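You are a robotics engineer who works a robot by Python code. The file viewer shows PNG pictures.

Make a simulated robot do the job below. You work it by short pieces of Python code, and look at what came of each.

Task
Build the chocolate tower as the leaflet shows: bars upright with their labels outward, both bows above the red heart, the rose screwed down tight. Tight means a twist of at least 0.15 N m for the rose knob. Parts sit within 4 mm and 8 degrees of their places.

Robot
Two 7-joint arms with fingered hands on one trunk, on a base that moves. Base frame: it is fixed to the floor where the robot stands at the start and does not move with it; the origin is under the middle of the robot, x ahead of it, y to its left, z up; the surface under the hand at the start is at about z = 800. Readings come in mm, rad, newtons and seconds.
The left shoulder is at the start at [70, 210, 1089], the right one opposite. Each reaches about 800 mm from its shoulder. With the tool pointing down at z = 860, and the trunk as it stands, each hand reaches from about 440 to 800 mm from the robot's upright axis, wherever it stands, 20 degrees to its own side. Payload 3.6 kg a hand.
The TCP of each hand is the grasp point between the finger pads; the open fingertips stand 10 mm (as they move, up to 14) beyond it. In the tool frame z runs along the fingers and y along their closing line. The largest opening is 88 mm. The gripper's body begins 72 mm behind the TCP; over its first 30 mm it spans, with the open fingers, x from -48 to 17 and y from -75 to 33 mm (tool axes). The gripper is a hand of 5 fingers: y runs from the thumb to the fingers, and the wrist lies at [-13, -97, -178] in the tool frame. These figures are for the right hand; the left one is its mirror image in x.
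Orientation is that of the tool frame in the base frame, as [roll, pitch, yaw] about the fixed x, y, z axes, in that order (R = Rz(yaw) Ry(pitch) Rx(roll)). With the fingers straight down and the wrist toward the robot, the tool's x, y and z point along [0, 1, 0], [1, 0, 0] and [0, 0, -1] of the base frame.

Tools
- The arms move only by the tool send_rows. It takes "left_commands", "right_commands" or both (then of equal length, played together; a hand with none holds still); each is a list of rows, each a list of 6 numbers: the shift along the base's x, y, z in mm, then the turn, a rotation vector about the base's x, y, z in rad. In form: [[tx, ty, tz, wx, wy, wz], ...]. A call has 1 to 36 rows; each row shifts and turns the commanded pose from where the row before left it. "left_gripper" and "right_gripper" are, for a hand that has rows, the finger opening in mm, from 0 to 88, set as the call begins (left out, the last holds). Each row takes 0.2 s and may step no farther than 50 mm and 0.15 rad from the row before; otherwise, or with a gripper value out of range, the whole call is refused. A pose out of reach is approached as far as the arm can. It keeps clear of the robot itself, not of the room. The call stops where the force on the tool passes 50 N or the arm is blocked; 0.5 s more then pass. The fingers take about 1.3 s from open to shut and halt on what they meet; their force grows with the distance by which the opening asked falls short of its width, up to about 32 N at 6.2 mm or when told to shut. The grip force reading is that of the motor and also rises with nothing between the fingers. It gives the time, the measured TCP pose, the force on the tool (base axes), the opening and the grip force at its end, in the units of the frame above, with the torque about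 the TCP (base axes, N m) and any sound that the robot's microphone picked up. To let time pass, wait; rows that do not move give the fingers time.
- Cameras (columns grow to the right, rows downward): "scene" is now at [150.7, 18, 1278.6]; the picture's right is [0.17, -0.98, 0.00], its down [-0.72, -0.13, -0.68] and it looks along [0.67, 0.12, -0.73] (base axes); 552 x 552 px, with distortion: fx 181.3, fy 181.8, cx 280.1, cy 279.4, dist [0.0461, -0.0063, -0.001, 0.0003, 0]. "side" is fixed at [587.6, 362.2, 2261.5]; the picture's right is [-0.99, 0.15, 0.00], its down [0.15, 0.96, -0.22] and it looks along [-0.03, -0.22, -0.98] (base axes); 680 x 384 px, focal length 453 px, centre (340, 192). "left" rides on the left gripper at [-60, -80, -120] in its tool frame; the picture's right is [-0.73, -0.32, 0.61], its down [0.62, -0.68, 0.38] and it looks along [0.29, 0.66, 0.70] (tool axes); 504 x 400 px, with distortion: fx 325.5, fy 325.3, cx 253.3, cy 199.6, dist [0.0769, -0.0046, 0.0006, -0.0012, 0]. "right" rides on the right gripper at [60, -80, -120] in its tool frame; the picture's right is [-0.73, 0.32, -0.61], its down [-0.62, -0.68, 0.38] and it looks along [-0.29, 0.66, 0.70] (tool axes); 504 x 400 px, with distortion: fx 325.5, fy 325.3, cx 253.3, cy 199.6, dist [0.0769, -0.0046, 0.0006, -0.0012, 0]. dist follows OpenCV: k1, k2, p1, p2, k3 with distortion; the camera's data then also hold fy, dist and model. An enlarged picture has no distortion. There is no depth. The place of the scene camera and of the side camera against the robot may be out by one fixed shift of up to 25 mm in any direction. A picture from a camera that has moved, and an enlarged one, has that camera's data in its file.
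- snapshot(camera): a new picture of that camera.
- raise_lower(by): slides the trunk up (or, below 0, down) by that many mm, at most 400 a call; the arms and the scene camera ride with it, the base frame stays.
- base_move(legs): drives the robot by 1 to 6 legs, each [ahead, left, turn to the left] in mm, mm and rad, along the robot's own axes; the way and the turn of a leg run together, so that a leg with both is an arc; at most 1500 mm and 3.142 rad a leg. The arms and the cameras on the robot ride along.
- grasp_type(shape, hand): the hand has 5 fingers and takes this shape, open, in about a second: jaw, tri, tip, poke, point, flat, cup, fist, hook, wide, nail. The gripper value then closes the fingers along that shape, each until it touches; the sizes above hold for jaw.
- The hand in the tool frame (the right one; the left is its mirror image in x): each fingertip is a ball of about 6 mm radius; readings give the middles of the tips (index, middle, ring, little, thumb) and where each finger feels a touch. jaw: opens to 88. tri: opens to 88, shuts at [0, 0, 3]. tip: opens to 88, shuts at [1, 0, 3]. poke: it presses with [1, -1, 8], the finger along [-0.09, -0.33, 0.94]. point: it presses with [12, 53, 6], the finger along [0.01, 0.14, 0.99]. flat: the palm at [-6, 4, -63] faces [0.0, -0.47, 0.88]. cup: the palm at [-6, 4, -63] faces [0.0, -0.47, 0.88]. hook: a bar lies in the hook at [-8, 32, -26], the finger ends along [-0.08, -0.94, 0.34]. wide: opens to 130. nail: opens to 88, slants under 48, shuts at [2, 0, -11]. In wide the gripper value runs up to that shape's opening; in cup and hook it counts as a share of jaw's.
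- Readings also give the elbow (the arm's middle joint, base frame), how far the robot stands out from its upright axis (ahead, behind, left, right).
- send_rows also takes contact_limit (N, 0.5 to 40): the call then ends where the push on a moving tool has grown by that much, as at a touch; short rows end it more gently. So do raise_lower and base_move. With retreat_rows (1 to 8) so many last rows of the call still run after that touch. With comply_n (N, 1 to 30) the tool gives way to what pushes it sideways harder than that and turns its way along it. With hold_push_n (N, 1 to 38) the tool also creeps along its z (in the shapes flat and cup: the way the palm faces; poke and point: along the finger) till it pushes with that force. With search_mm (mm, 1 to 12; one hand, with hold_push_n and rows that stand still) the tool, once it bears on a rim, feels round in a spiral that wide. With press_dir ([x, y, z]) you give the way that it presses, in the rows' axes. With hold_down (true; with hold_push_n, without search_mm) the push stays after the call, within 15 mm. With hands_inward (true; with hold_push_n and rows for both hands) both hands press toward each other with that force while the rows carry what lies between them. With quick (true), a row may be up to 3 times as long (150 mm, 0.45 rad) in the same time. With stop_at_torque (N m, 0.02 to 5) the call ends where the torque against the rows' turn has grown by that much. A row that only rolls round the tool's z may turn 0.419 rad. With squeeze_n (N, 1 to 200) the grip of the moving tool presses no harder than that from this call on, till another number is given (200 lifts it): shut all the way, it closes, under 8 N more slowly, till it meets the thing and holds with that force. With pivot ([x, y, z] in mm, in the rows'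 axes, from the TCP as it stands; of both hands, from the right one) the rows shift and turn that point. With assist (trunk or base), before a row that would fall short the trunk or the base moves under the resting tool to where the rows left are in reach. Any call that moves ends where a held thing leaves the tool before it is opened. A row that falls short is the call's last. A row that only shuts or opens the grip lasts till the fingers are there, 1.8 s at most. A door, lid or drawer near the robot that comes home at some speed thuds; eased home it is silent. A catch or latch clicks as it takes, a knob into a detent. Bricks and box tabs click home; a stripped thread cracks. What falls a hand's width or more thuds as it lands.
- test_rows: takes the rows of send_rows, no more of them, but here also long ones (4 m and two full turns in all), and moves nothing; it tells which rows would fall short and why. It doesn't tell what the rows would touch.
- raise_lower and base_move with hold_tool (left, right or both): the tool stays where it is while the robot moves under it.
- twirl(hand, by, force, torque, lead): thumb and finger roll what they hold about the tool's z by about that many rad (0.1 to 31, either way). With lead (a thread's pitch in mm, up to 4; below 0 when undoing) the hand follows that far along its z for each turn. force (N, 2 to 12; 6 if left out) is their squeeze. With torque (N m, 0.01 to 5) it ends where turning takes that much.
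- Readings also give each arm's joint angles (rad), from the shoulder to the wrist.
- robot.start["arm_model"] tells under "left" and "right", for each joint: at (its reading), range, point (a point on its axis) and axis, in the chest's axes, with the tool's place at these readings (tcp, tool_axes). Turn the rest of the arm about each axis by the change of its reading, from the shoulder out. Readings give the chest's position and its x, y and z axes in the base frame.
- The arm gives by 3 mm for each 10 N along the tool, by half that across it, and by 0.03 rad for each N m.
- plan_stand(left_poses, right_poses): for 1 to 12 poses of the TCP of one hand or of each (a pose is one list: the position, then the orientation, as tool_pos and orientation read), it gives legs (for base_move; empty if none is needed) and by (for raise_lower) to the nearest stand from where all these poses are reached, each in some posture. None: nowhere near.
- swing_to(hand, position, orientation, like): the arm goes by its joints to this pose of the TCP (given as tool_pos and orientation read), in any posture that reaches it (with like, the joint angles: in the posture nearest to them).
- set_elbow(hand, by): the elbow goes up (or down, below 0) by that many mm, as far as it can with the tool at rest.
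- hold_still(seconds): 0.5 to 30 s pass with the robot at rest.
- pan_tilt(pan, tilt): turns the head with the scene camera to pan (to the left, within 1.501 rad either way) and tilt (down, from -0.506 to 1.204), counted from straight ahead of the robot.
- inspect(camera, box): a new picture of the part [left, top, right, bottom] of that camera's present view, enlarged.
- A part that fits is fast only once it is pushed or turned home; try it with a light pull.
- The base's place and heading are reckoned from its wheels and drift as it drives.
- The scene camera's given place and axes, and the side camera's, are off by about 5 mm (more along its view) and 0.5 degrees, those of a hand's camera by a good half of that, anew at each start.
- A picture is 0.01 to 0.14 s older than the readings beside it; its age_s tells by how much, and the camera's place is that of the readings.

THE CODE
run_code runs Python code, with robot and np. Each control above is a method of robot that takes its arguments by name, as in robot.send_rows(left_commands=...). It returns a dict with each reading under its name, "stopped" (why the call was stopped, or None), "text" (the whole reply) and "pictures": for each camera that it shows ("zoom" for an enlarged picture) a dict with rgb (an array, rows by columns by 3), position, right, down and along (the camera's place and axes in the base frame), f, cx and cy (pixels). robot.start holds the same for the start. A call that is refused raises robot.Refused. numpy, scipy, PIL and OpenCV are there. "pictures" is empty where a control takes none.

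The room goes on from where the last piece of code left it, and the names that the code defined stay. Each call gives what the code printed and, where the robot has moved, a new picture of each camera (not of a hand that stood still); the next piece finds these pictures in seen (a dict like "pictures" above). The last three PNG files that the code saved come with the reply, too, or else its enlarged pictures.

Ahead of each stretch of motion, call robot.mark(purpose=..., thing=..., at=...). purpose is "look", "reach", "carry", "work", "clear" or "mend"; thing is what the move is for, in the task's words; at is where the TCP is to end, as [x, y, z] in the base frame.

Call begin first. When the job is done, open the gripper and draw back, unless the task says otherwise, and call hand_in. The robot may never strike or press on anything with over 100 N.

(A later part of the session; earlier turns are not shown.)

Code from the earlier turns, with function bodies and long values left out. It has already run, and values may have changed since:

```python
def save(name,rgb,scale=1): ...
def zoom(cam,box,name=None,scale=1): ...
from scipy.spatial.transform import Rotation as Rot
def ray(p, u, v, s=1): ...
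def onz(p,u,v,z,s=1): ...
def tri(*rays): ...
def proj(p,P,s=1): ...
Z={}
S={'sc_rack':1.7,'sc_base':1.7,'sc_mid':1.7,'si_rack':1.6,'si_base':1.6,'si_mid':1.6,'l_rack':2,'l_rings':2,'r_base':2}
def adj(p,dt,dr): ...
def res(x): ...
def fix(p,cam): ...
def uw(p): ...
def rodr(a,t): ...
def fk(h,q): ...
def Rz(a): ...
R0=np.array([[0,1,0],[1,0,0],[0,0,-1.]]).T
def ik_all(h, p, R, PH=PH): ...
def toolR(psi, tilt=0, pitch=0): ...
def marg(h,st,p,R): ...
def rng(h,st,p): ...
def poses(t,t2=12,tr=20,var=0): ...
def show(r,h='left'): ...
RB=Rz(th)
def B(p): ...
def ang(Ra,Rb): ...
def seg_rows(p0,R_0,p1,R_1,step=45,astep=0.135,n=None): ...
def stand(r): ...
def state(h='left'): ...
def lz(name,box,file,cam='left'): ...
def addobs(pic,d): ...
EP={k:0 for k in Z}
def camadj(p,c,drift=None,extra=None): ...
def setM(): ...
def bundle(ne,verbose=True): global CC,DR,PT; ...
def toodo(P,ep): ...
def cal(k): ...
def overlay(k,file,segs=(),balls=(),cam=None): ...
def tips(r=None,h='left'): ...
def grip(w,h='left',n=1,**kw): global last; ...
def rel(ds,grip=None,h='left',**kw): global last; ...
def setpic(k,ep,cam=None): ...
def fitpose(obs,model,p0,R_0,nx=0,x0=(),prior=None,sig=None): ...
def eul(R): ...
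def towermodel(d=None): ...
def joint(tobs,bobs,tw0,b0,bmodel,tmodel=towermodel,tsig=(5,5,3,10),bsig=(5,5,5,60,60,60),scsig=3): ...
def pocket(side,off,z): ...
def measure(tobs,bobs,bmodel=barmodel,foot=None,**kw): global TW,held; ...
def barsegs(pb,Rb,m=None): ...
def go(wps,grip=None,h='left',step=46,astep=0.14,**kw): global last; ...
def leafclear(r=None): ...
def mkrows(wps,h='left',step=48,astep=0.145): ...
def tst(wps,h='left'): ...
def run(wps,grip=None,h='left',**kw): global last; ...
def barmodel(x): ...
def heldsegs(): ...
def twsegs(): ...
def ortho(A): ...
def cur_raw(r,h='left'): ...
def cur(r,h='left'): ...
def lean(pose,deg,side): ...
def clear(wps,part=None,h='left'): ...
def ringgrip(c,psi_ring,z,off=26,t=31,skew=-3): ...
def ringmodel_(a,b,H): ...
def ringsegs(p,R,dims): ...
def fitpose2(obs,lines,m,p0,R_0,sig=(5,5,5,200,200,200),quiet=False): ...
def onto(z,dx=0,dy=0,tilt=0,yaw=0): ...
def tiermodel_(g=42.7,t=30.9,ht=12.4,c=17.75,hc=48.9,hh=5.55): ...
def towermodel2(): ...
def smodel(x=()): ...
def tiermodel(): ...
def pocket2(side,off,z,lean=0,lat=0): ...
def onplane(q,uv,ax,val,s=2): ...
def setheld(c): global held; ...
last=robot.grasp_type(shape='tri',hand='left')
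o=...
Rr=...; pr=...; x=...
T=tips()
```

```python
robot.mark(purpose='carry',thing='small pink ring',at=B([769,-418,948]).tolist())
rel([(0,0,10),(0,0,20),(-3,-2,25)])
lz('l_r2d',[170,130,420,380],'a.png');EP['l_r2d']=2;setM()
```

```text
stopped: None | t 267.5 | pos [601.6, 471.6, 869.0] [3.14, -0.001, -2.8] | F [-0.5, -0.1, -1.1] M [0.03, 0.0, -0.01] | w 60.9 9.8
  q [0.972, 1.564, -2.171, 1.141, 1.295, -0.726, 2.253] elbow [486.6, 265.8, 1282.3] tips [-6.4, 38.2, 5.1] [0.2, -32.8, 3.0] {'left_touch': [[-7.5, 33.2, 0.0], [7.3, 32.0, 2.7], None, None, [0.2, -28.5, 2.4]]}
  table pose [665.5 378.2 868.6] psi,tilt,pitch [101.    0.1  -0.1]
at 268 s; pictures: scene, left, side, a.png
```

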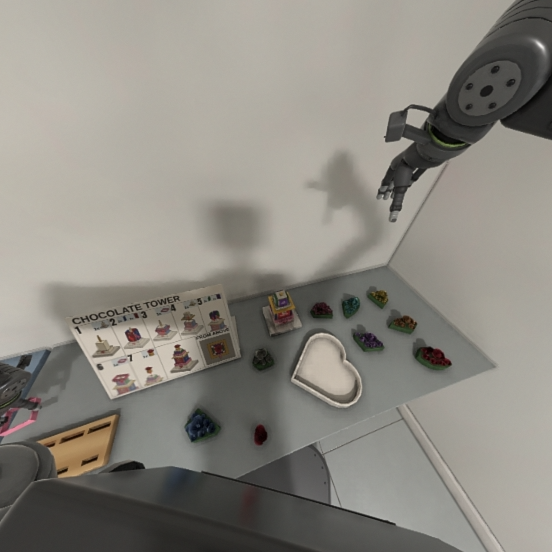

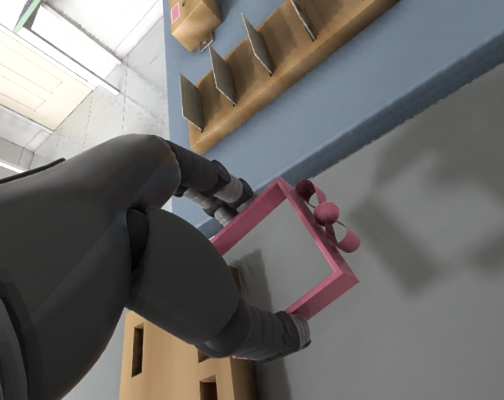

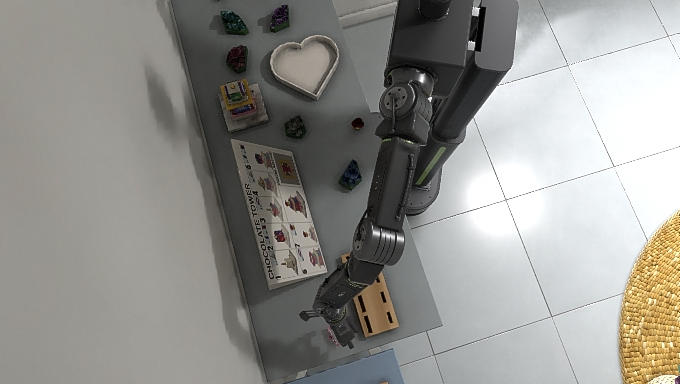

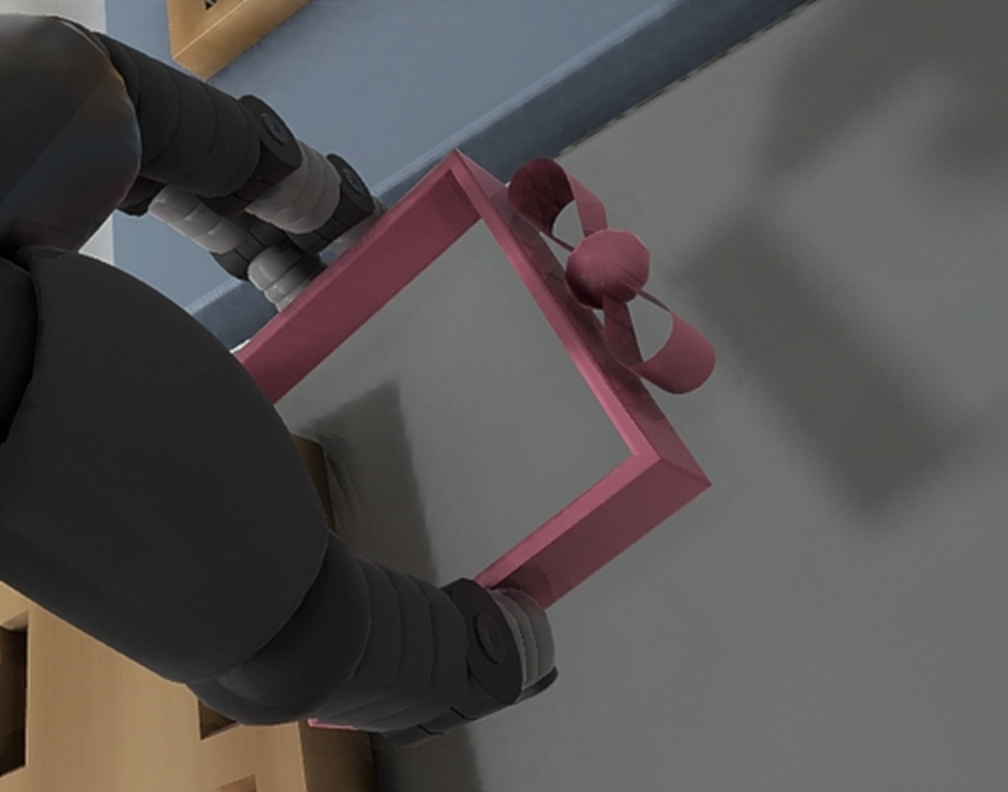

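```python
o=dict(oFL=(659,457),iFL=(634,453),obFL=(712,484),oFR=(457,149),iFR=(452,167),ibFR=(482,217),oBL=(309,726))
p,R=cur(last)
R2D=(30.7,27.9,14.0)
pr,Rr,x=fitpose({'l_r2d':o},lambda x:ringmodel_(30.7,27.9,x[0]),p+B([-2,2,-11.6]),RB@Rz(np.radians(191.3)),x0=[14],sig=(4,4,1,30,30,60))
print(uw(pr),eul(Rr));held=(R.T@(pr-p),R.T@Rr);print(held[0])
TW=(B([769.2,-417.8,825.0]),RB@Rz(np.radians(0.8)))
hv,Rh=onto(173);print(hv,Rot.from_matrix(Rh@R0.T).as_euler('ZXY',degrees=True))
ringpts=[[s*31,t*31,0] for s in(-1,1) for t in(-1,1)]+[[-45,t*22,7] for t in(-1,1)]
wps=[((635,335,915),toolR(88,-2)),((610,270,965),toolR(66,-6)),((625,140,990),toolR(28,-10)),((645,0,990),toolR(-15,-13)),((662,-215,1003),toolR(-48,-9)),((715,-360,1015),toolR(-78,-3)),((hv[0]-12,hv[1]+14,hv[2]+4),Rh),(hv,Rh)]
ok=tst(wps);cl=clear(wps,ringpts)
if ok and cl>25:
    run(wps);print(leafclear())
    lz('l_r2e',[170,150,420,400],'a.png');EP['l_r2e']=2
    k='sc_r2e';Z[k]=zoom('scene',[256,270,308,322],'c.png',1.7);S[k]=1.7;EP[k]=2;setM()
```

```text
fit rms 1.94 max 5.02 x [14.27]
[663.3 380.  856.2] [-165.84, -1.76, -0.91]
[ 1.8  2.1 12.5]
[ 767.9 -415.8 1010.6] [-92.3  -1.7   0.7]
28 every row is in reach
leaflet clearance (40.2, array([ 667., -228., 1004.]), 20)
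stopped: None | t 273.7 | pos [819.3, -301.5, 1012.5] [-3.126, 0.035, 0.112] | F [0.2, 0.1, -1.0] M [-0.02, -0.05, 0.03] | w 60.1 9.7
  q [1.031, 0.546, -1.08, 1.381, 1.4, -1.096, -0.487] elbow [651.1, 31.7, 1181.7] tips [-6.4, 38.2, 5.1] [0.2, -32.8, 3.0] {'left_touch': [None, [6.9, 32.2, 2.7], None, None, [-0.1, -27.8, 3.1]]}
  table pose [ 766.3 -418.  1012.9] psi,tilt,pitch [-92.2  -2.    0.8]
135.3
at 274 s; pictures: scene, left, side, a.png, c.png
```

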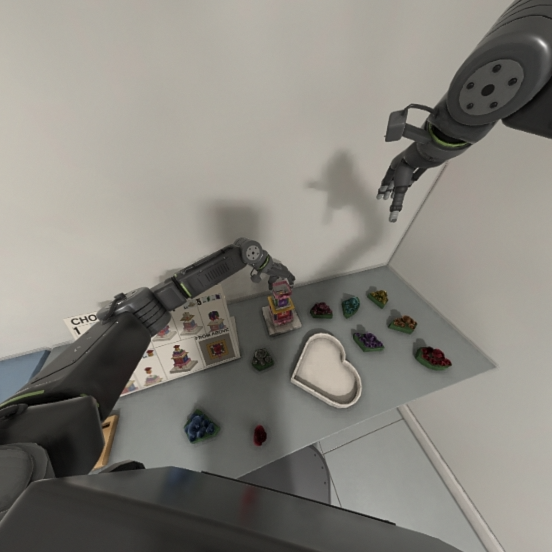

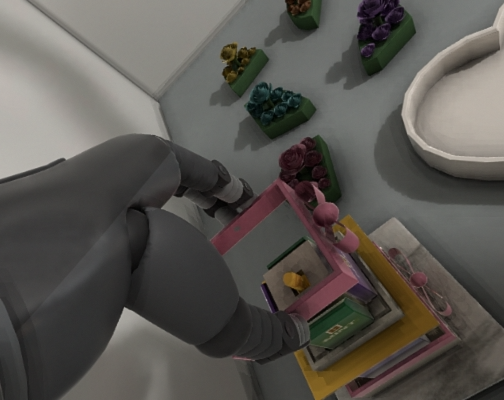

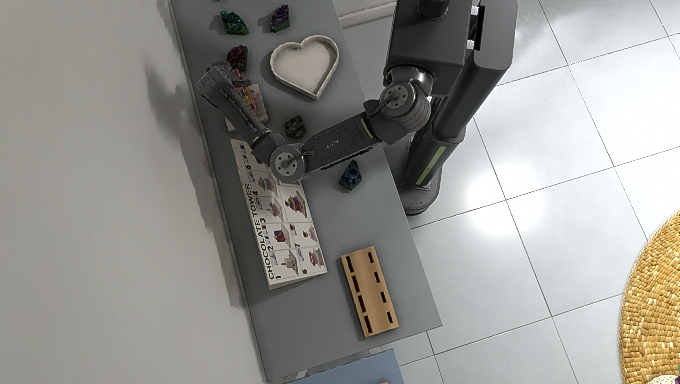

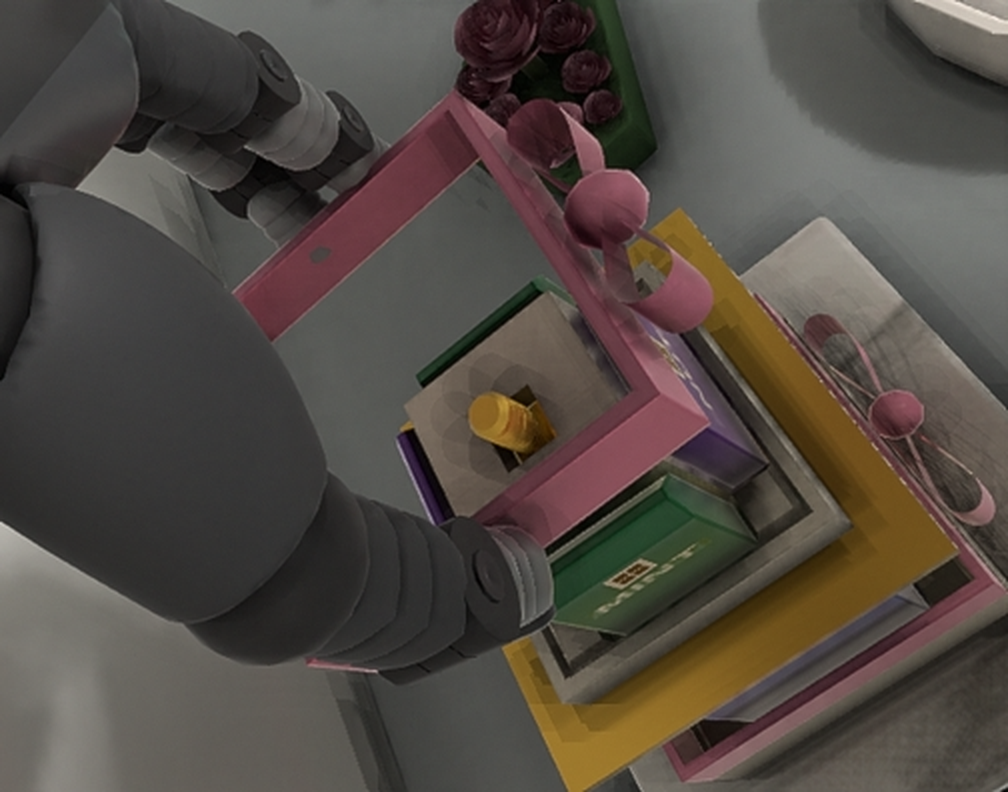

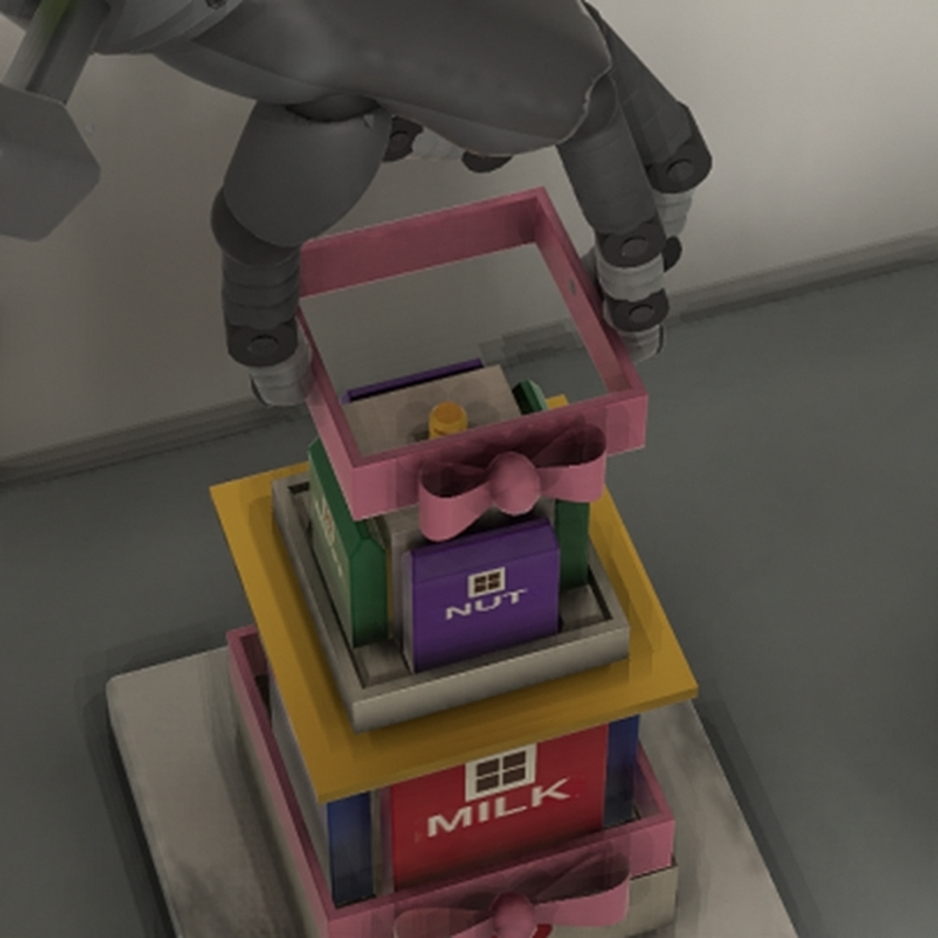

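```python
tob={'l_r2e':dict(cBR=(404,409),cFR=(548,291),tFL=(838,519),tBL=(564,701),gFR=(680,208),gFL=(955,554)),
     'sc_r2e':dict(cBR=(499,365),cBL=(343,404),tBL=(272,480),tFL=(353,702),tFR=(629,624),gBL=(209,488),gFR=(697,688),gFL=(316,797))}
bob={'l_r2e':dict(oFL=(659,396),iFL=(633,390),obFL=(709,424),oFR=(454,92),iFR=(449,109),ibFR=(479,158),oBL=(306,665)),
     'sc_r2e':dict(oFL=(352,468),obFL=(354,519),oFR=(647,395),obFR=(644,446),oBR=(543,186),iBR=(536,196),ibBR=(535,241),iFL=(360,457),iFR=(631,390))}
h0=held;TW0=TW
for dims in [(30.7,27.9,14.2),(30.7,27.9,15),(30.3,27.6,15)]:
    held=h0;TW=TW0;print(dims)
    measure(tob,bob,bmodel=lambda x:ringmodel_(*dims),tmodel=tiermodel,foot=[0,0,0],tsig=(4,4,3,25),bsig=(4,4,3,60,60,60))
```

```text
(30.7, 27.9, 14.2)
  l_r2e {'cBR': [0.2, -0.5], 'cFR': [0.0, 0.2], 'tFL': [-0.6, -0.5], 'tBL': [-0.5, 0.1], 'gFR': [0.1, 0.4], 'gFL': [0.3, -0.9]}
  sc_r2e {'cBR': [-0.2, 0.1], 'cBL': [-0.5, 0.4], 'tBL': [-0.1, 0.1], 'tFL': [-0.1, -0.2], 'tFR': [-0.4, 0.3], 'gBL': [0.1, 0.0], 'gFR': [-0.4, 0.1], 'gFL': [0.1, -0.6]}
  l_r2e {'oFL': [0.4, 0.0], 'iFL': [-0.1, 0.2], 'obFL': [-0.2, -0.1], 'oFR': [-0.0, -0.1], 'iFR': [-0.2, 0.8], 'ibFR': [2.6, -1.3], 'oBL': [-0.2, 0.9]}
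  sc_r2e {'oFL': [0.1, 0.5], 'obFL': [-0.3, -0.4], 'oFR': [0.6, 0.3], 'obFR': [0.3, -0.6], 'oBR': [0.2, -0.4], 'iBR': [0.0, 0.1], 'ibBR': [-0.3, 0.4], 'iFL': [0.4, -0.1], 'iFR': [0.1, -0.1]}
tower [ 769.3 -418.5  823.7] [0.58, 0.0, 0.0] | part [ 767.6 -419.2 1000.3] [1.07, 1.02, 1.54] | scene shift [ 2.  -0.5 -2.7]
foot in tool [ 1.8  1.3 12.5] foot in tower [ -1.7  -0.6 176.5] top in tower [ -1.7  -0.6 176.5]
(30.7, 27.9, 15)
  l_r2e {'cBR': [0.2, -0.6], 'cFR': [0.1, 0.2], 'tFL': [-0.6, -0.5], 'tBL': [-0.4, -0.0], 'gFR': [0.1, 0.4], 'gFL': [0.3, -1.0]}
  sc_r2e {'cBR': [-0.2, 0.2], 'cBL': [-0.5, 0.4], 'tBL': [-0.1, 0.1], 'tFL': [-0.1, -0.3], 'tFR': [-0.5, 0.3], 'gBL': [0.2, -0.0], 'gFR': [-0.4, 0.0], 'gFL': [0.1, -0.6]}
  l_r2e {'oFL': [0.4, -0.0], 'iFL': [-0.2, 0.2], 'obFL': [-0.0, 0.0], 'oFR': [-0.1, -0.1], 'iFR': [-0.2, 0.7], 'ibFR': [3.0, -1.0], 'oBL': [-0.3, 0.8]}
  sc_r2e {'oFL': [0.1, 0.4], 'obFL': [-0.2, -0.1], 'oFR': [0.6, 0.2], 'obFR': [0.3, -0.2], 'oBR': [0.3, -0.6], 'iBR': [0.1, -0.1], 'ibBR': [-0.3, 0.8], 'iFL': [0.4, -0.2], 'iFR': [0.1, -0.2]}
tower [ 769.3 -418.6  823.6] [0.59, 0.0, 0.0] | part [ 767.7 -419.4  999.4] [1.05, 0.9, 1.45] | scene shift [ 1.8 -0.5 -2.5]
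foot in tool [ 1.9  1.5 13.4] foot in tower [ -1.7  -0.7 175.9] top in tower [ -1.7  -0.7 175.9]
(30.3, 27.6, 15)
  l_r2e {'cBR': [0.1, -0.5], 'cFR': [-0.0, 0.2], 'tFL': [-0.5, -0.4], 'tBL': [-0.5, 0.3], 'gFR': [0.1, 0.4], 'gFL': [0.4, -0.8]}
  sc_r2e {'cBR': [-0.1, 0.1], 'cBL': [-0.5, 0.3], 'tBL': [-0.1, 0.0], 'tFL': [-0.0, -0.2], 'tFR': [-0.3, 0.4], 'gBL': [0.1, -0.0], 'gFR': [-0.2, 0.1], 'gFL': [0.2, -0.5]}
  l_r2e {'oFL': [0.3, -0.0], 'iFL': [-0.1, 0.2], 'obFL': [-0.2, 0.0], 'oFR': [-0.0, -0.1], 'iFR': [-0.1, 0.7], 'ibFR': [3.0, -1.0], 'oBL': [-0.2, 0.3]}
  sc_r2e {'oFL': [0.2, 0.4], 'obFL': [-0.0, -0.1], 'oFR': [0.2, 0.2], 'obFR': [-0.1, -0.3], 'oBR': [0.2, -0.5], 'iBR': [0.0, -0.1], 'ibBR': [-0.2, 0.7], 'iFL': [0.5, -0.1], 'iFR': [-0.2, -0.2]}
tower [ 769.3 -418.4  824.1] [0.58, 0.0, 0.0] | part [ 767.2 -418.9 1000.3] [0.92, 0.58, 1.04] | scene shift [ 2.8 -0.4 -3.4]
foot in tool [ 1.4  1.1 12.5] foot in tower [ -2.1  -0.6 176.3] top in tower [ -2.1  -0.6 176.3]
at 274 s; pictures: none, as the robot has not moved
```

```python
del bob['l_r2e']['ibFR'];held=h0;TW=TW0;R2D=(30.4,27.7,14.7);rm2=lambda x:ringmodel_(*R2D)
measure(tob,bob,bmodel=rm2,tmodel=tiermodel,foot=[0,0,0],tsig=(4,4,3,25),bsig=(4,4,3,60,60,60))
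a=onto(149);print(a[0])
run([(a[0],a[1],2)],contact_limit=3)
lz('l_r2f',[170,150,420,400],'a.png');EP['l_r2f']=2
k='sc_r2f';Z[k]=zoom('scene',[258,276,304,322],'c.png',1.7);S[k]=1.7;EP[k]=2;setM()
```

```text
l_r2e {'cBR': [0.1, -0.5], 'cFR': [-0.0, 0.2], 'tFL': [-0.5, -0.4], 'tBL': [-0.5, 0.2], 'gFR': [0.1, 0.4], 'gFL': [0.4, -0.8]}
  sc_r2e {'cBR': [-0.1, 0.1], 'cBL': [-0.5, 0.3], 'tBL': [-0.1, 0.0], 'tFL': [-0.1, -0.2], 'tFR': [-0.3, 0.4], 'gBL': [0.1, -0.0], 'gFR': [-0.2, 0.1], 'gFL': [0.2, -0.5]}
  l_r2e {'oFL': [0.4, -0.0], 'iFL': [-0.0, 0.2], 'obFL': [-0.1, -0.1], 'oFR': [0.1, -0.3], 'iFR': [-0.0, 0.4], 'oBL': [-0.2, 0.4]}
  sc_r2e {'oFL': [0.1, 0.3], 'obFL': [-0.2, -0.3], 'oFR': [0.3, 0.2], 'obFR': [0.0, -0.4], 'oBR': [0.3, -0.3], 'iBR': [0.1, 0.0], 'ibBR': [-0.1, 0.8], 'iFL': [0.3, -0.2], 'iFR': [-0.1, -0.1]}
tower [ 769.3 -418.4  824. ] [0.58, 0.0, 0.0] | part [ 767.  -418.9 1000.6] [0.81, 0.97, 1.16] | scene shift [ 2.7 -0.4 -3.3]
foot in tool [ 1.2  1.1 12.2] foot in tower [ -2.3  -0.5 176.7] top in tower [ -2.3  -0.5 176.7]
[ 768.3 -417.2  985.2]
stopped: None | t 276.0 | pos [822.4, -297.7, 983.5] [3.133, 0.015, 0.111] | F [-0.1, -0.2, -0.3] M [-0.04, -0.01, 0.02] | w 60.5 9.4
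  q [0.976, 0.543, -1.079, 1.349, 1.386, -1.026, -0.548] elbow [647.5, 35.1, 1167.8] tips [-6.4, 38.2, 5.1] [0.2, -32.8, 3.0] {'left_touch': [None, [6.7, 31.6, 2.9], None, None, [-0.2, -27.8, 2.7]]}
  table pose [ 771.2 -415.7  984.1] psi,tilt,pitch [-92.1  -0.9  -0.5]
at 276 s; pictures: scene, left, side, a.png, c.png
```

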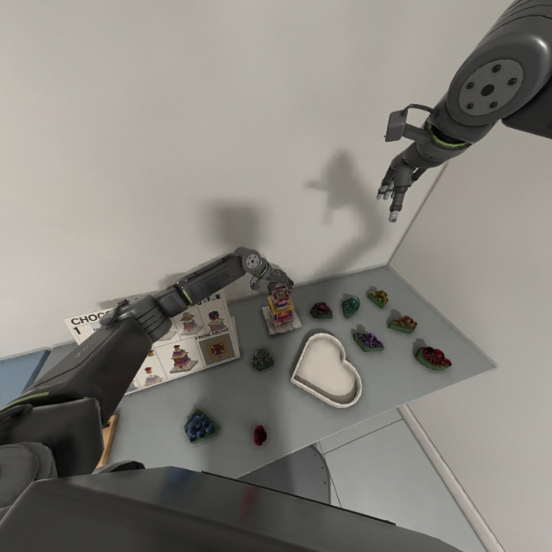

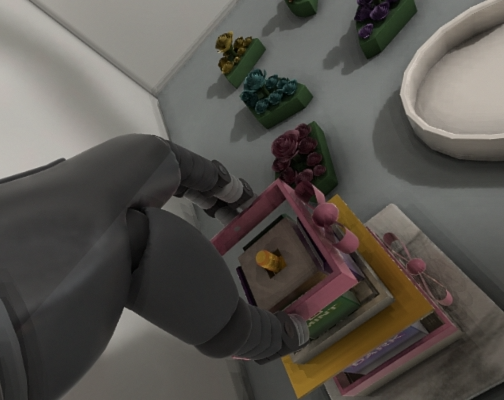

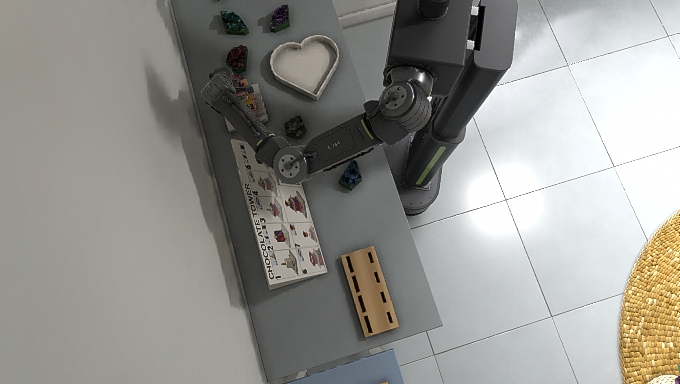

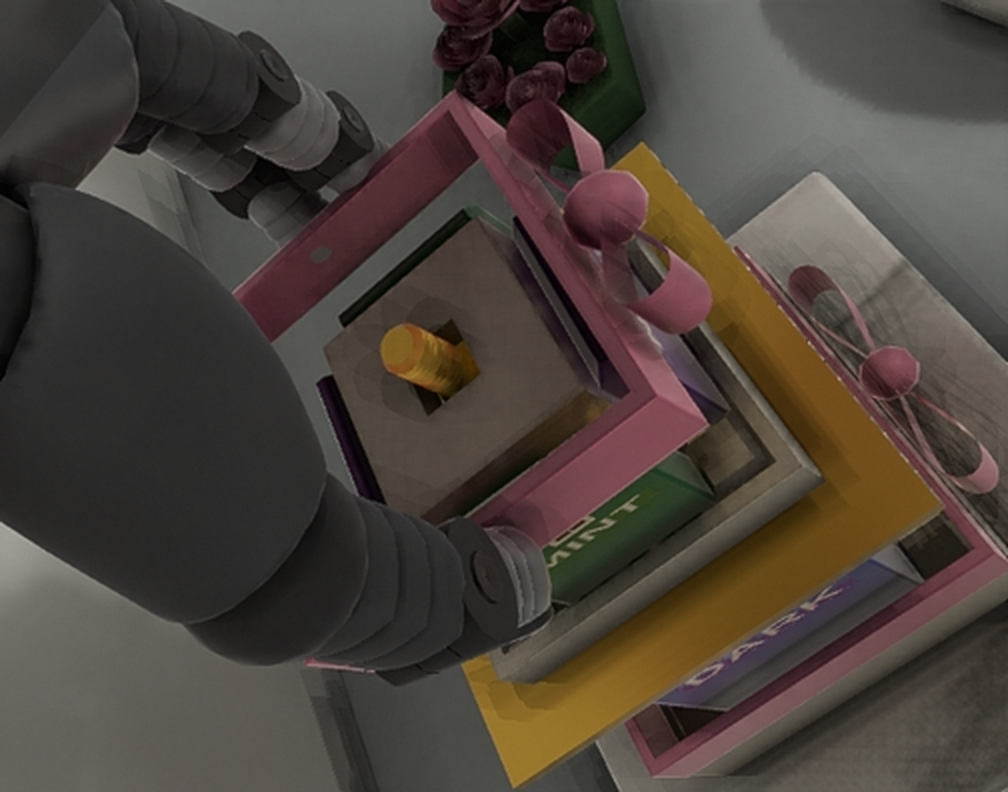

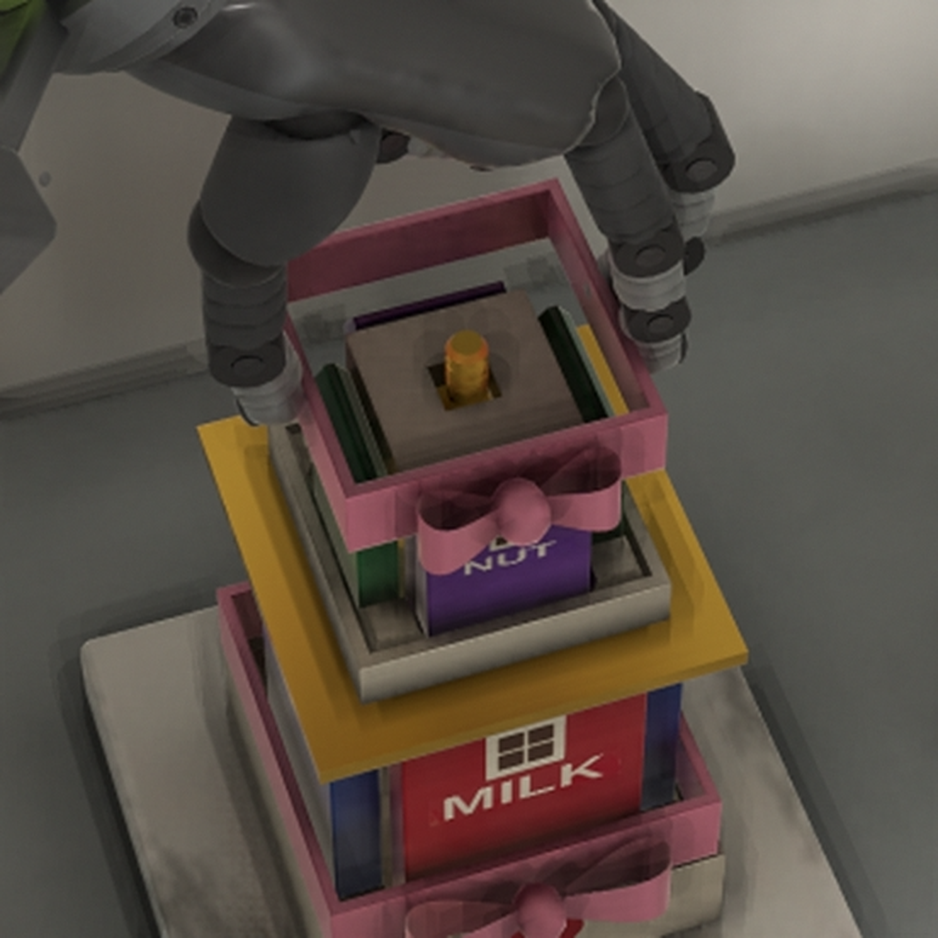

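```python
tob={'l_r2f':dict(cBR=(323,348),cFR=(474,219),cFL=(585,387),tFL=(804,471),gFR=(641,142),gBL=(514,786)),
     'sc_r2f':dict(cBR=(523,292),cBL=(346,336),tFL=(360,668),tFR=(668,582),gBL=(197,426),gFR=(747,654),gFL=(319,776))}
bob={'l_r2f':dict(oFL=(657,396),iFL=(632,390),obFL=(708,425),oFR=(453,92),iFR=(448,109),oBL=(305,664)),
     'sc_r2f':dict(oFL=(345,495),obFL=(348,551),oFR=(667,409),obFR=(665,466),oBR=(556,179),iBR=(549,190),ibBR=(547,237),iFL=(355,483),iFR=(649,403))}
measure(tob,bob,bmodel=rm2,tmodel=tiermodel,foot=[0,0,0],tsig=(4,4,3,25),bsig=(2,2,2,30,30,30))
```

```text
l_r2f {'cBR': [0.2, 0.0], 'cFR': [0.7, -0.4], 'cFL': [-0.2, 0.4], 'tFL': [-0.5, -0.9], 'gFR': [0.6, 0.3], 'gBL': [0.3, 0.1]}
  sc_r2f {'cBR': [0.0, -0.4], 'cBL': [-0.1, -0.2], 'tFL': [-0.1, -0.0], 'tFR': [0.2, 0.1], 'gBL': [0.1, 0.4], 'gFR': [-0.2, -0.1], 'gFL': [0.0, -0.5]}
  l_r2f {'oFL': [0.2, -0.0], 'iFL': [-0.3, 0.2], 'obFL': [-0.2, -0.3], 'oFR': [-0.0, -0.6], 'iFR': [-0.1, 0.2], 'oBL': [-0.1, 0.4]}
  sc_r2f {'oFL': [0.0, 0.6], 'obFL': [-0.1, -0.5], 'oFR': [0.1, 0.7], 'obFR': [0.0, -0.5], 'oBR': [0.1, -0.5], 'iBR': [-0.2, -0.0], 'ibBR': [0.1, 0.7], 'iFL': [0.1, -0.0], 'iFR': [-0.1, 0.4]}
tower [ 771.  -418.2  824.1] [0.69, 0.0, 0.0] | part [ 772.  -416.9  972. ] [0.66, 0.93, -0.02] | scene shift [ 2.8  0.4 -1.5]
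foot in tool [ 1.1  1.1 12.1] foot in tower [  1.1   1.3 147.9] top in tower [  1.1   1.3 147.9]
at 276 s; pictures: none, as the robot has not moved
```

```python
rel([(-1.0,-1.2,-1),(0,0,-9),(0,0,-10),(0,0,-9),(0,0,-6),(0,0,-3)],contact_limit=3)
lz('l_r2g',[170,130,420,380],'a.png');EP['l_r2g']=2
k='sc_r2g';Z[k]=zoom('scene',[258,276,304,322],'c.png',1.7);S[k]=1.7;EP[k]=2;setM()
p,R=cur(last);print(TW[1].T@(p+R@held[0]-TW[0]))
```

```text
stopped: stopped in row 6 (left hand): the force on the tool changed by as much as was asked; the commanded pose now lies on the row's line, as far along as the tool got | t 278.5 | pos [822.3, -299.5, 948.4] [3.133, 0.015, 0.111] | F [-0.4, 0.6, 0.9] M [0.03, 0.0, 0.03] | w 60.5 10.4
  q [0.929, 0.51, -1.084, 1.276, 1.375, -0.974, -0.611] elbow [637.7, 23.5, 1154.5] tips [-6.4, 38.2, 5.1] [0.2, -32.8, 3.0] {'left_touch': [[-8.3, 33.1, -0.6], [7.0, 32.6, 3.4], None, None, [1.1, -27.5, 2.3]]}
  table pose [ 769.  -417.   949.8] psi,tilt,pitch [-92.2  -0.9  -0.5]
[ -1.1  -0.1 113.6]
at 279 s; pictures: scene, left, side, a.png, c.png
```

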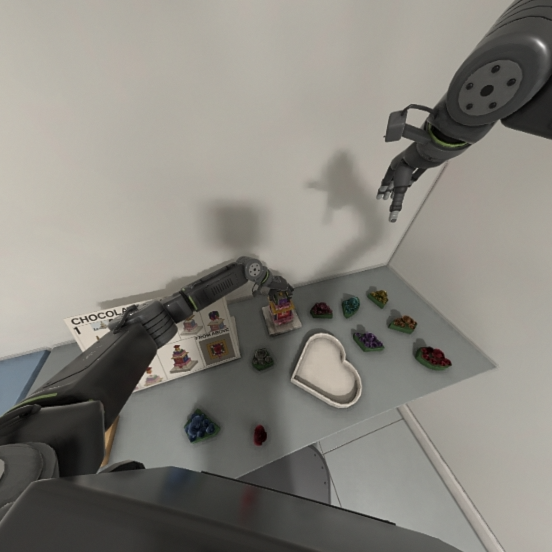

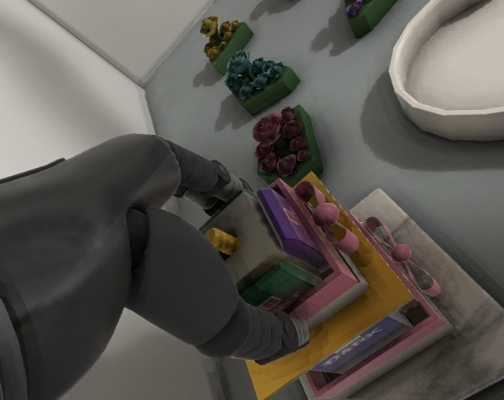

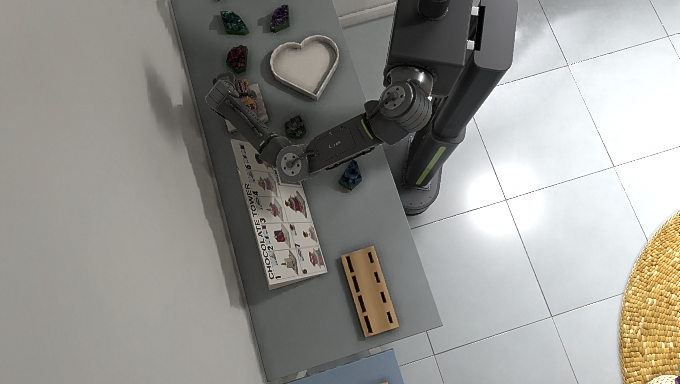

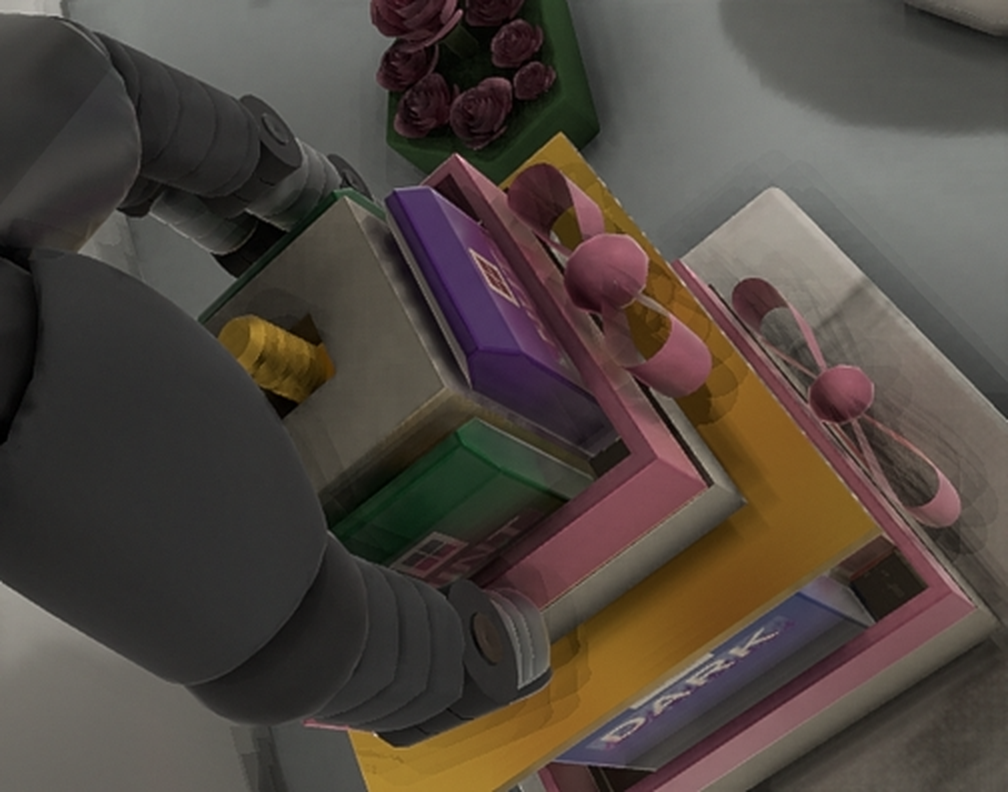

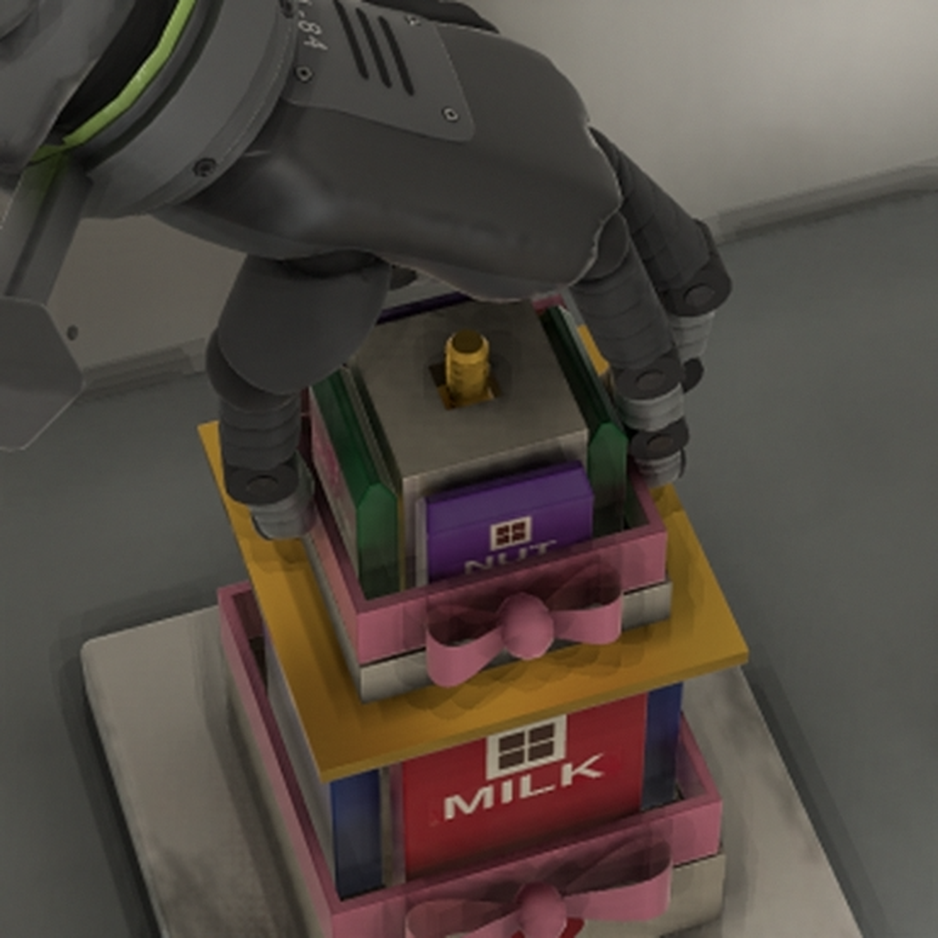

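```python
k='sc_ro';Z[k]=zoom('scene',[240,415,280,455],'a.png',1.7);S[k]=1.7;EP[k]=2;setM()
zoom('side',[340,105,376,141],'b.png',1.5)
zoom('scene',[130,355,200,400],'c.png',1.7);
print(list(Z.keys()))
```

```text
['sc_rack', 'sc_base', 'sc_mid', 'si_rack', 'si_base', 'si_mid', 'l_rack', 'l_rings', 'r_base', 'l_bar', 'l_small', 'sc_plate', 'si_plate', 'sc_rose', 'sc_67', 'sc_bars', 'si_bars', 'sc_bars2', 'si_col', 'l_th0', 'r_tw1', 'sc_rk1', 'l_rk1', 'l_b4', 'l_t2', 'l_tip', 'l_tip2', 'l_h1', 'sc_h1', 'l_h1b', 'l_tw2', 'sc_tw2', 'l_h2', 'l_h3', 'l_tw3', 'sc_tw3', 'l_h4', 'sc_tw4', 'l_b3', 'sc_tw5', 'l_tip3', 'l_h5', 'l_tw5', 'l_h6', 'l_b2', 'l_sring', 'sc_tw6', 'l_tip4', 'l_h7', 'sc_tw7', 'l_h8', 'l_h8b', 'sc_tw8', 'l_h9', 'l_h9b', 'sc_tw9', 'l_h10', 'l_h10b', 'l_h11', 'l_b1', 'l_tip5', 'l_h12', 'l_h12b', 'sc_tw12', 'l_h13b', 'sc_tw13', 'l_h14b', 'sc_tw14', 'l_h15b', 'sc_tw15', 'l_h16', 'l_r1', 'si_r1', 'sc_tw17', 'l_r2', 'l_r3', 'l_r3b', 'l_r4', 'l_r5', 'l_r5b', 'sc_r5', 'l_r6', 'sc_r6', 'l_r7', 'sc_r7', 'l_t3', 'sc_tw18', 'l_t4', 'l_t5', 'l_t5b', 'sc_t5', 'l_t6', 'sc_t6', 'l_p1', 'sc_t7', 'l_p2', 'l_s1a', 'l_s1b', 'sc_s1b', 'l_s1c', 'sc_s1c', 'l_s1d', 'sc_s1d', 'l_s1e', 'l_s1f', 'sc_s1f', 'l_g2a', 'l_g2b', 'l_g2c', 'sc_g2c', 'l_g2d', 'sc_g2d', 'l_g2e', 'l_g2f', 'l_g3a', 'l_g3b', 'l_g3c', 'sc_g3c', 'l_g3d', 'sc_g3d', 'l_g3e', 'sc_g3e', 'l_g3f', 'sc_g3f', 'l_g3g', 'sc_g3g', 'l_p4a', 'l_p4b', 'l_p4c', 'l_p4d', 'sc_p4d', 'l_p4e', 'sc_p4e', 'l_p4f', 'sc_p4f', 'l_p4g', 'sc_p4g', 'l_r2a', 'l_r2b', 'l_r2c', 'l_r2d', 'l_r2e', 'sc_r2e', 'l_r2f', 'sc_r2f', 'l_r2g', 'sc_r2g', 'sc_ro']
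at 279 s; pictures: a.png, b.png, c.png
```

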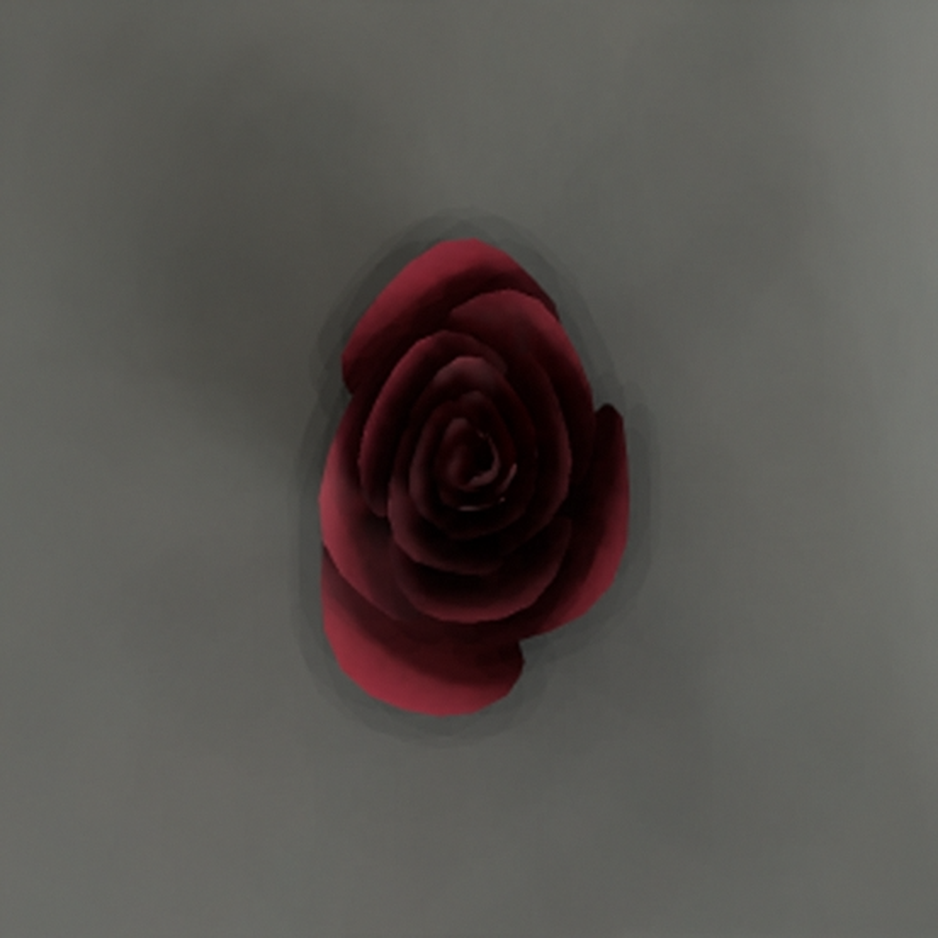

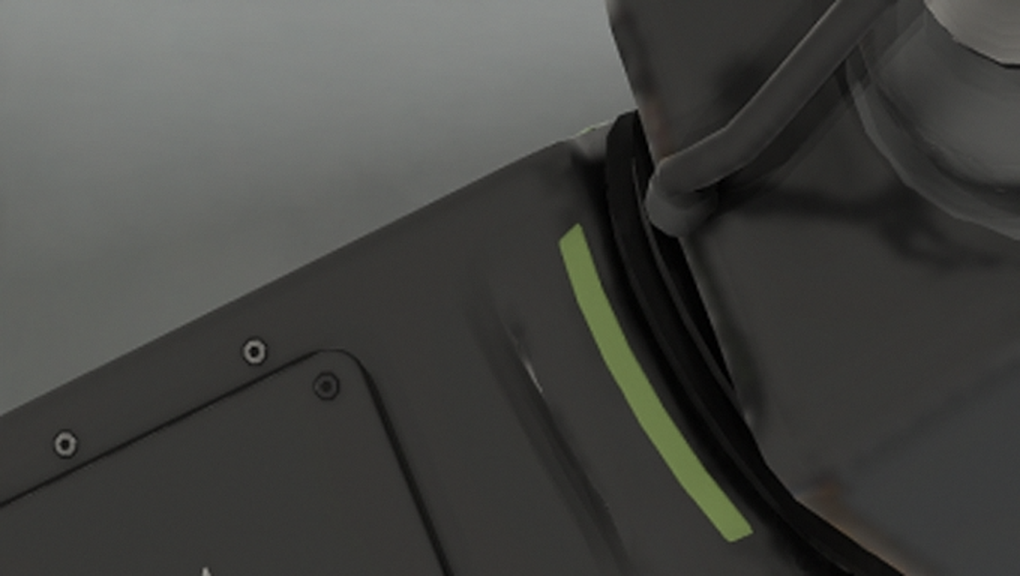

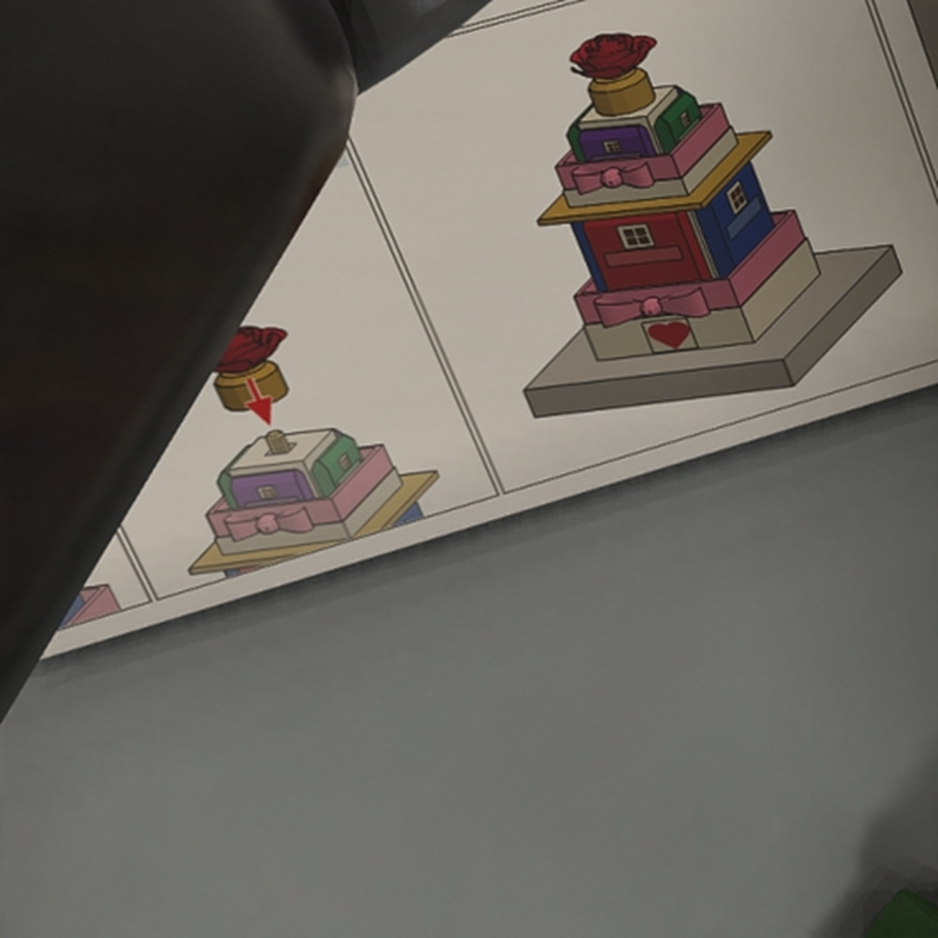

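```python
save('a.png',Z['sc_rose']['rgb'],1.7)
q=cal('sc_ro');print(q['position'],uw(q['position']),q['f'],q['cx'],q['cy'])
for n,uv,z in [('c',(468,455),843),('top',(465,238),838),('bot',(440,716),838),('l',(318,505),838),('r',(629,500),838)]:
    print(n,uw(onz(q,*uv,z,1.7)))
print({k:(v if k!='rgb' else v.shape) for k,v in Z['sc_rose'].items()},S.get('sc_rose'),EP.get('sc_rose'))
```

```text
[ 396.1 -234.  1518.1] [ 357.7 -289.3 1518.1] 2561.5 554.1 -1856.5
c [ 414.9 -244.7  843. ]
top [ 435.6 -248.8  838. ]
bot [ 393.3 -235.9  838. ]
l [ 416.2 -226.2  838. ]
r [ 405.5 -261.9  838. ]
{'position': array([ 150.7,   18. , 1278.6]), 'right': array([ 0.2, -1. ,  0. ]), 'down': array([-0.7, -0.1, -0.7]), 'along': array([ 0.7,  0.1, -0.7]), 'f': 2928.2, 'cx': -1116.5, 'cy': -466.2, 'age_s': 0.116, 'rgb': (552, 552, 3), '_M': array([[ 1., -0.,  0.],
       [ 0.,  1.,  0.],
       [ 0.,  0.,  1.]])} 1.7 0
at 279 s; pictures: a.png
```

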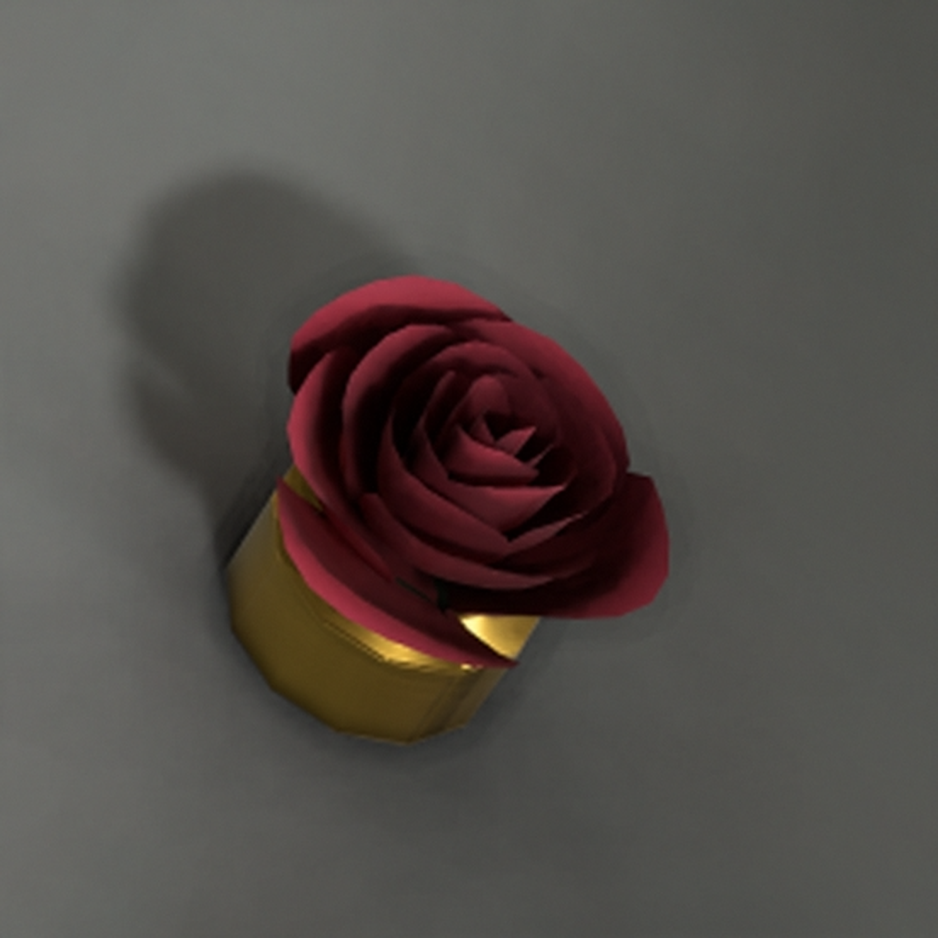

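```python
st=stand(last)
for ps in (-150,-120,-105,-90,-75,-60,-30,0,30):
    print(ps,[round(float(marg('left',st,p_,toolR(ps,0))),2) for p_ in [(414,-243,814),(414,-243,880),(769,-418,990),(769,-418,1020)]])
for ps in (-120,-90,-70):
    wps=[((769,-417,1010),None),((700,-370,1010),toolR(-90,0)),((560,-295,960),toolR((ps-90)/2,0)),((414,-243,885),toolR(ps,0)),((414,-243,814),toolR(ps,0))]
    tst(wps)
# sizes from the start picture
q0=cal('sc_rose')
for n,uv,z in [('bottom',(228,590),801.2),('bottom',(268,685),801.2),('bottom',(330,730),801.2),('bottom',(397,745),801.2),('bottom',(455,725),801.2),('bottom',(232,630),801.2)]:
    print(n,onz(q0,*uv,z,1.7))
```

```text
-150 [0.51, 0.28, -0.03, 0.0]
-120 [0.41, 0.18, 0.45, 0.45]
-105 [0.38, 0.14, 0.65, 0.65]
-90 [0.35, 0.11, 0.77, 0.73]
-75 [0.34, 0.09, 0.77, 0.77]
-60 [0.33, 0.09, 0.72, 0.71]
-30 [0.37, 0.14, 0.49, 0.48]
0 [0.34, 0.23, 0.29, 0.28]
30 [-0.1, -0.03, 0.17, 0.15]
14 every row is in reach
14 every row is in reach
14 every row is in reach
bottom [ 448.1 -166.1  801.2]
bottom [ 437.5 -169.   801.2]
bottom [ 433.3 -174.8  801.2]
bottom [ 432.7 -181.5  801.2]
bottom [ 436.  -187.9  801.2]
bottom [ 443.4 -166.   801.2]
at 279 s; pictures: scene, side
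```

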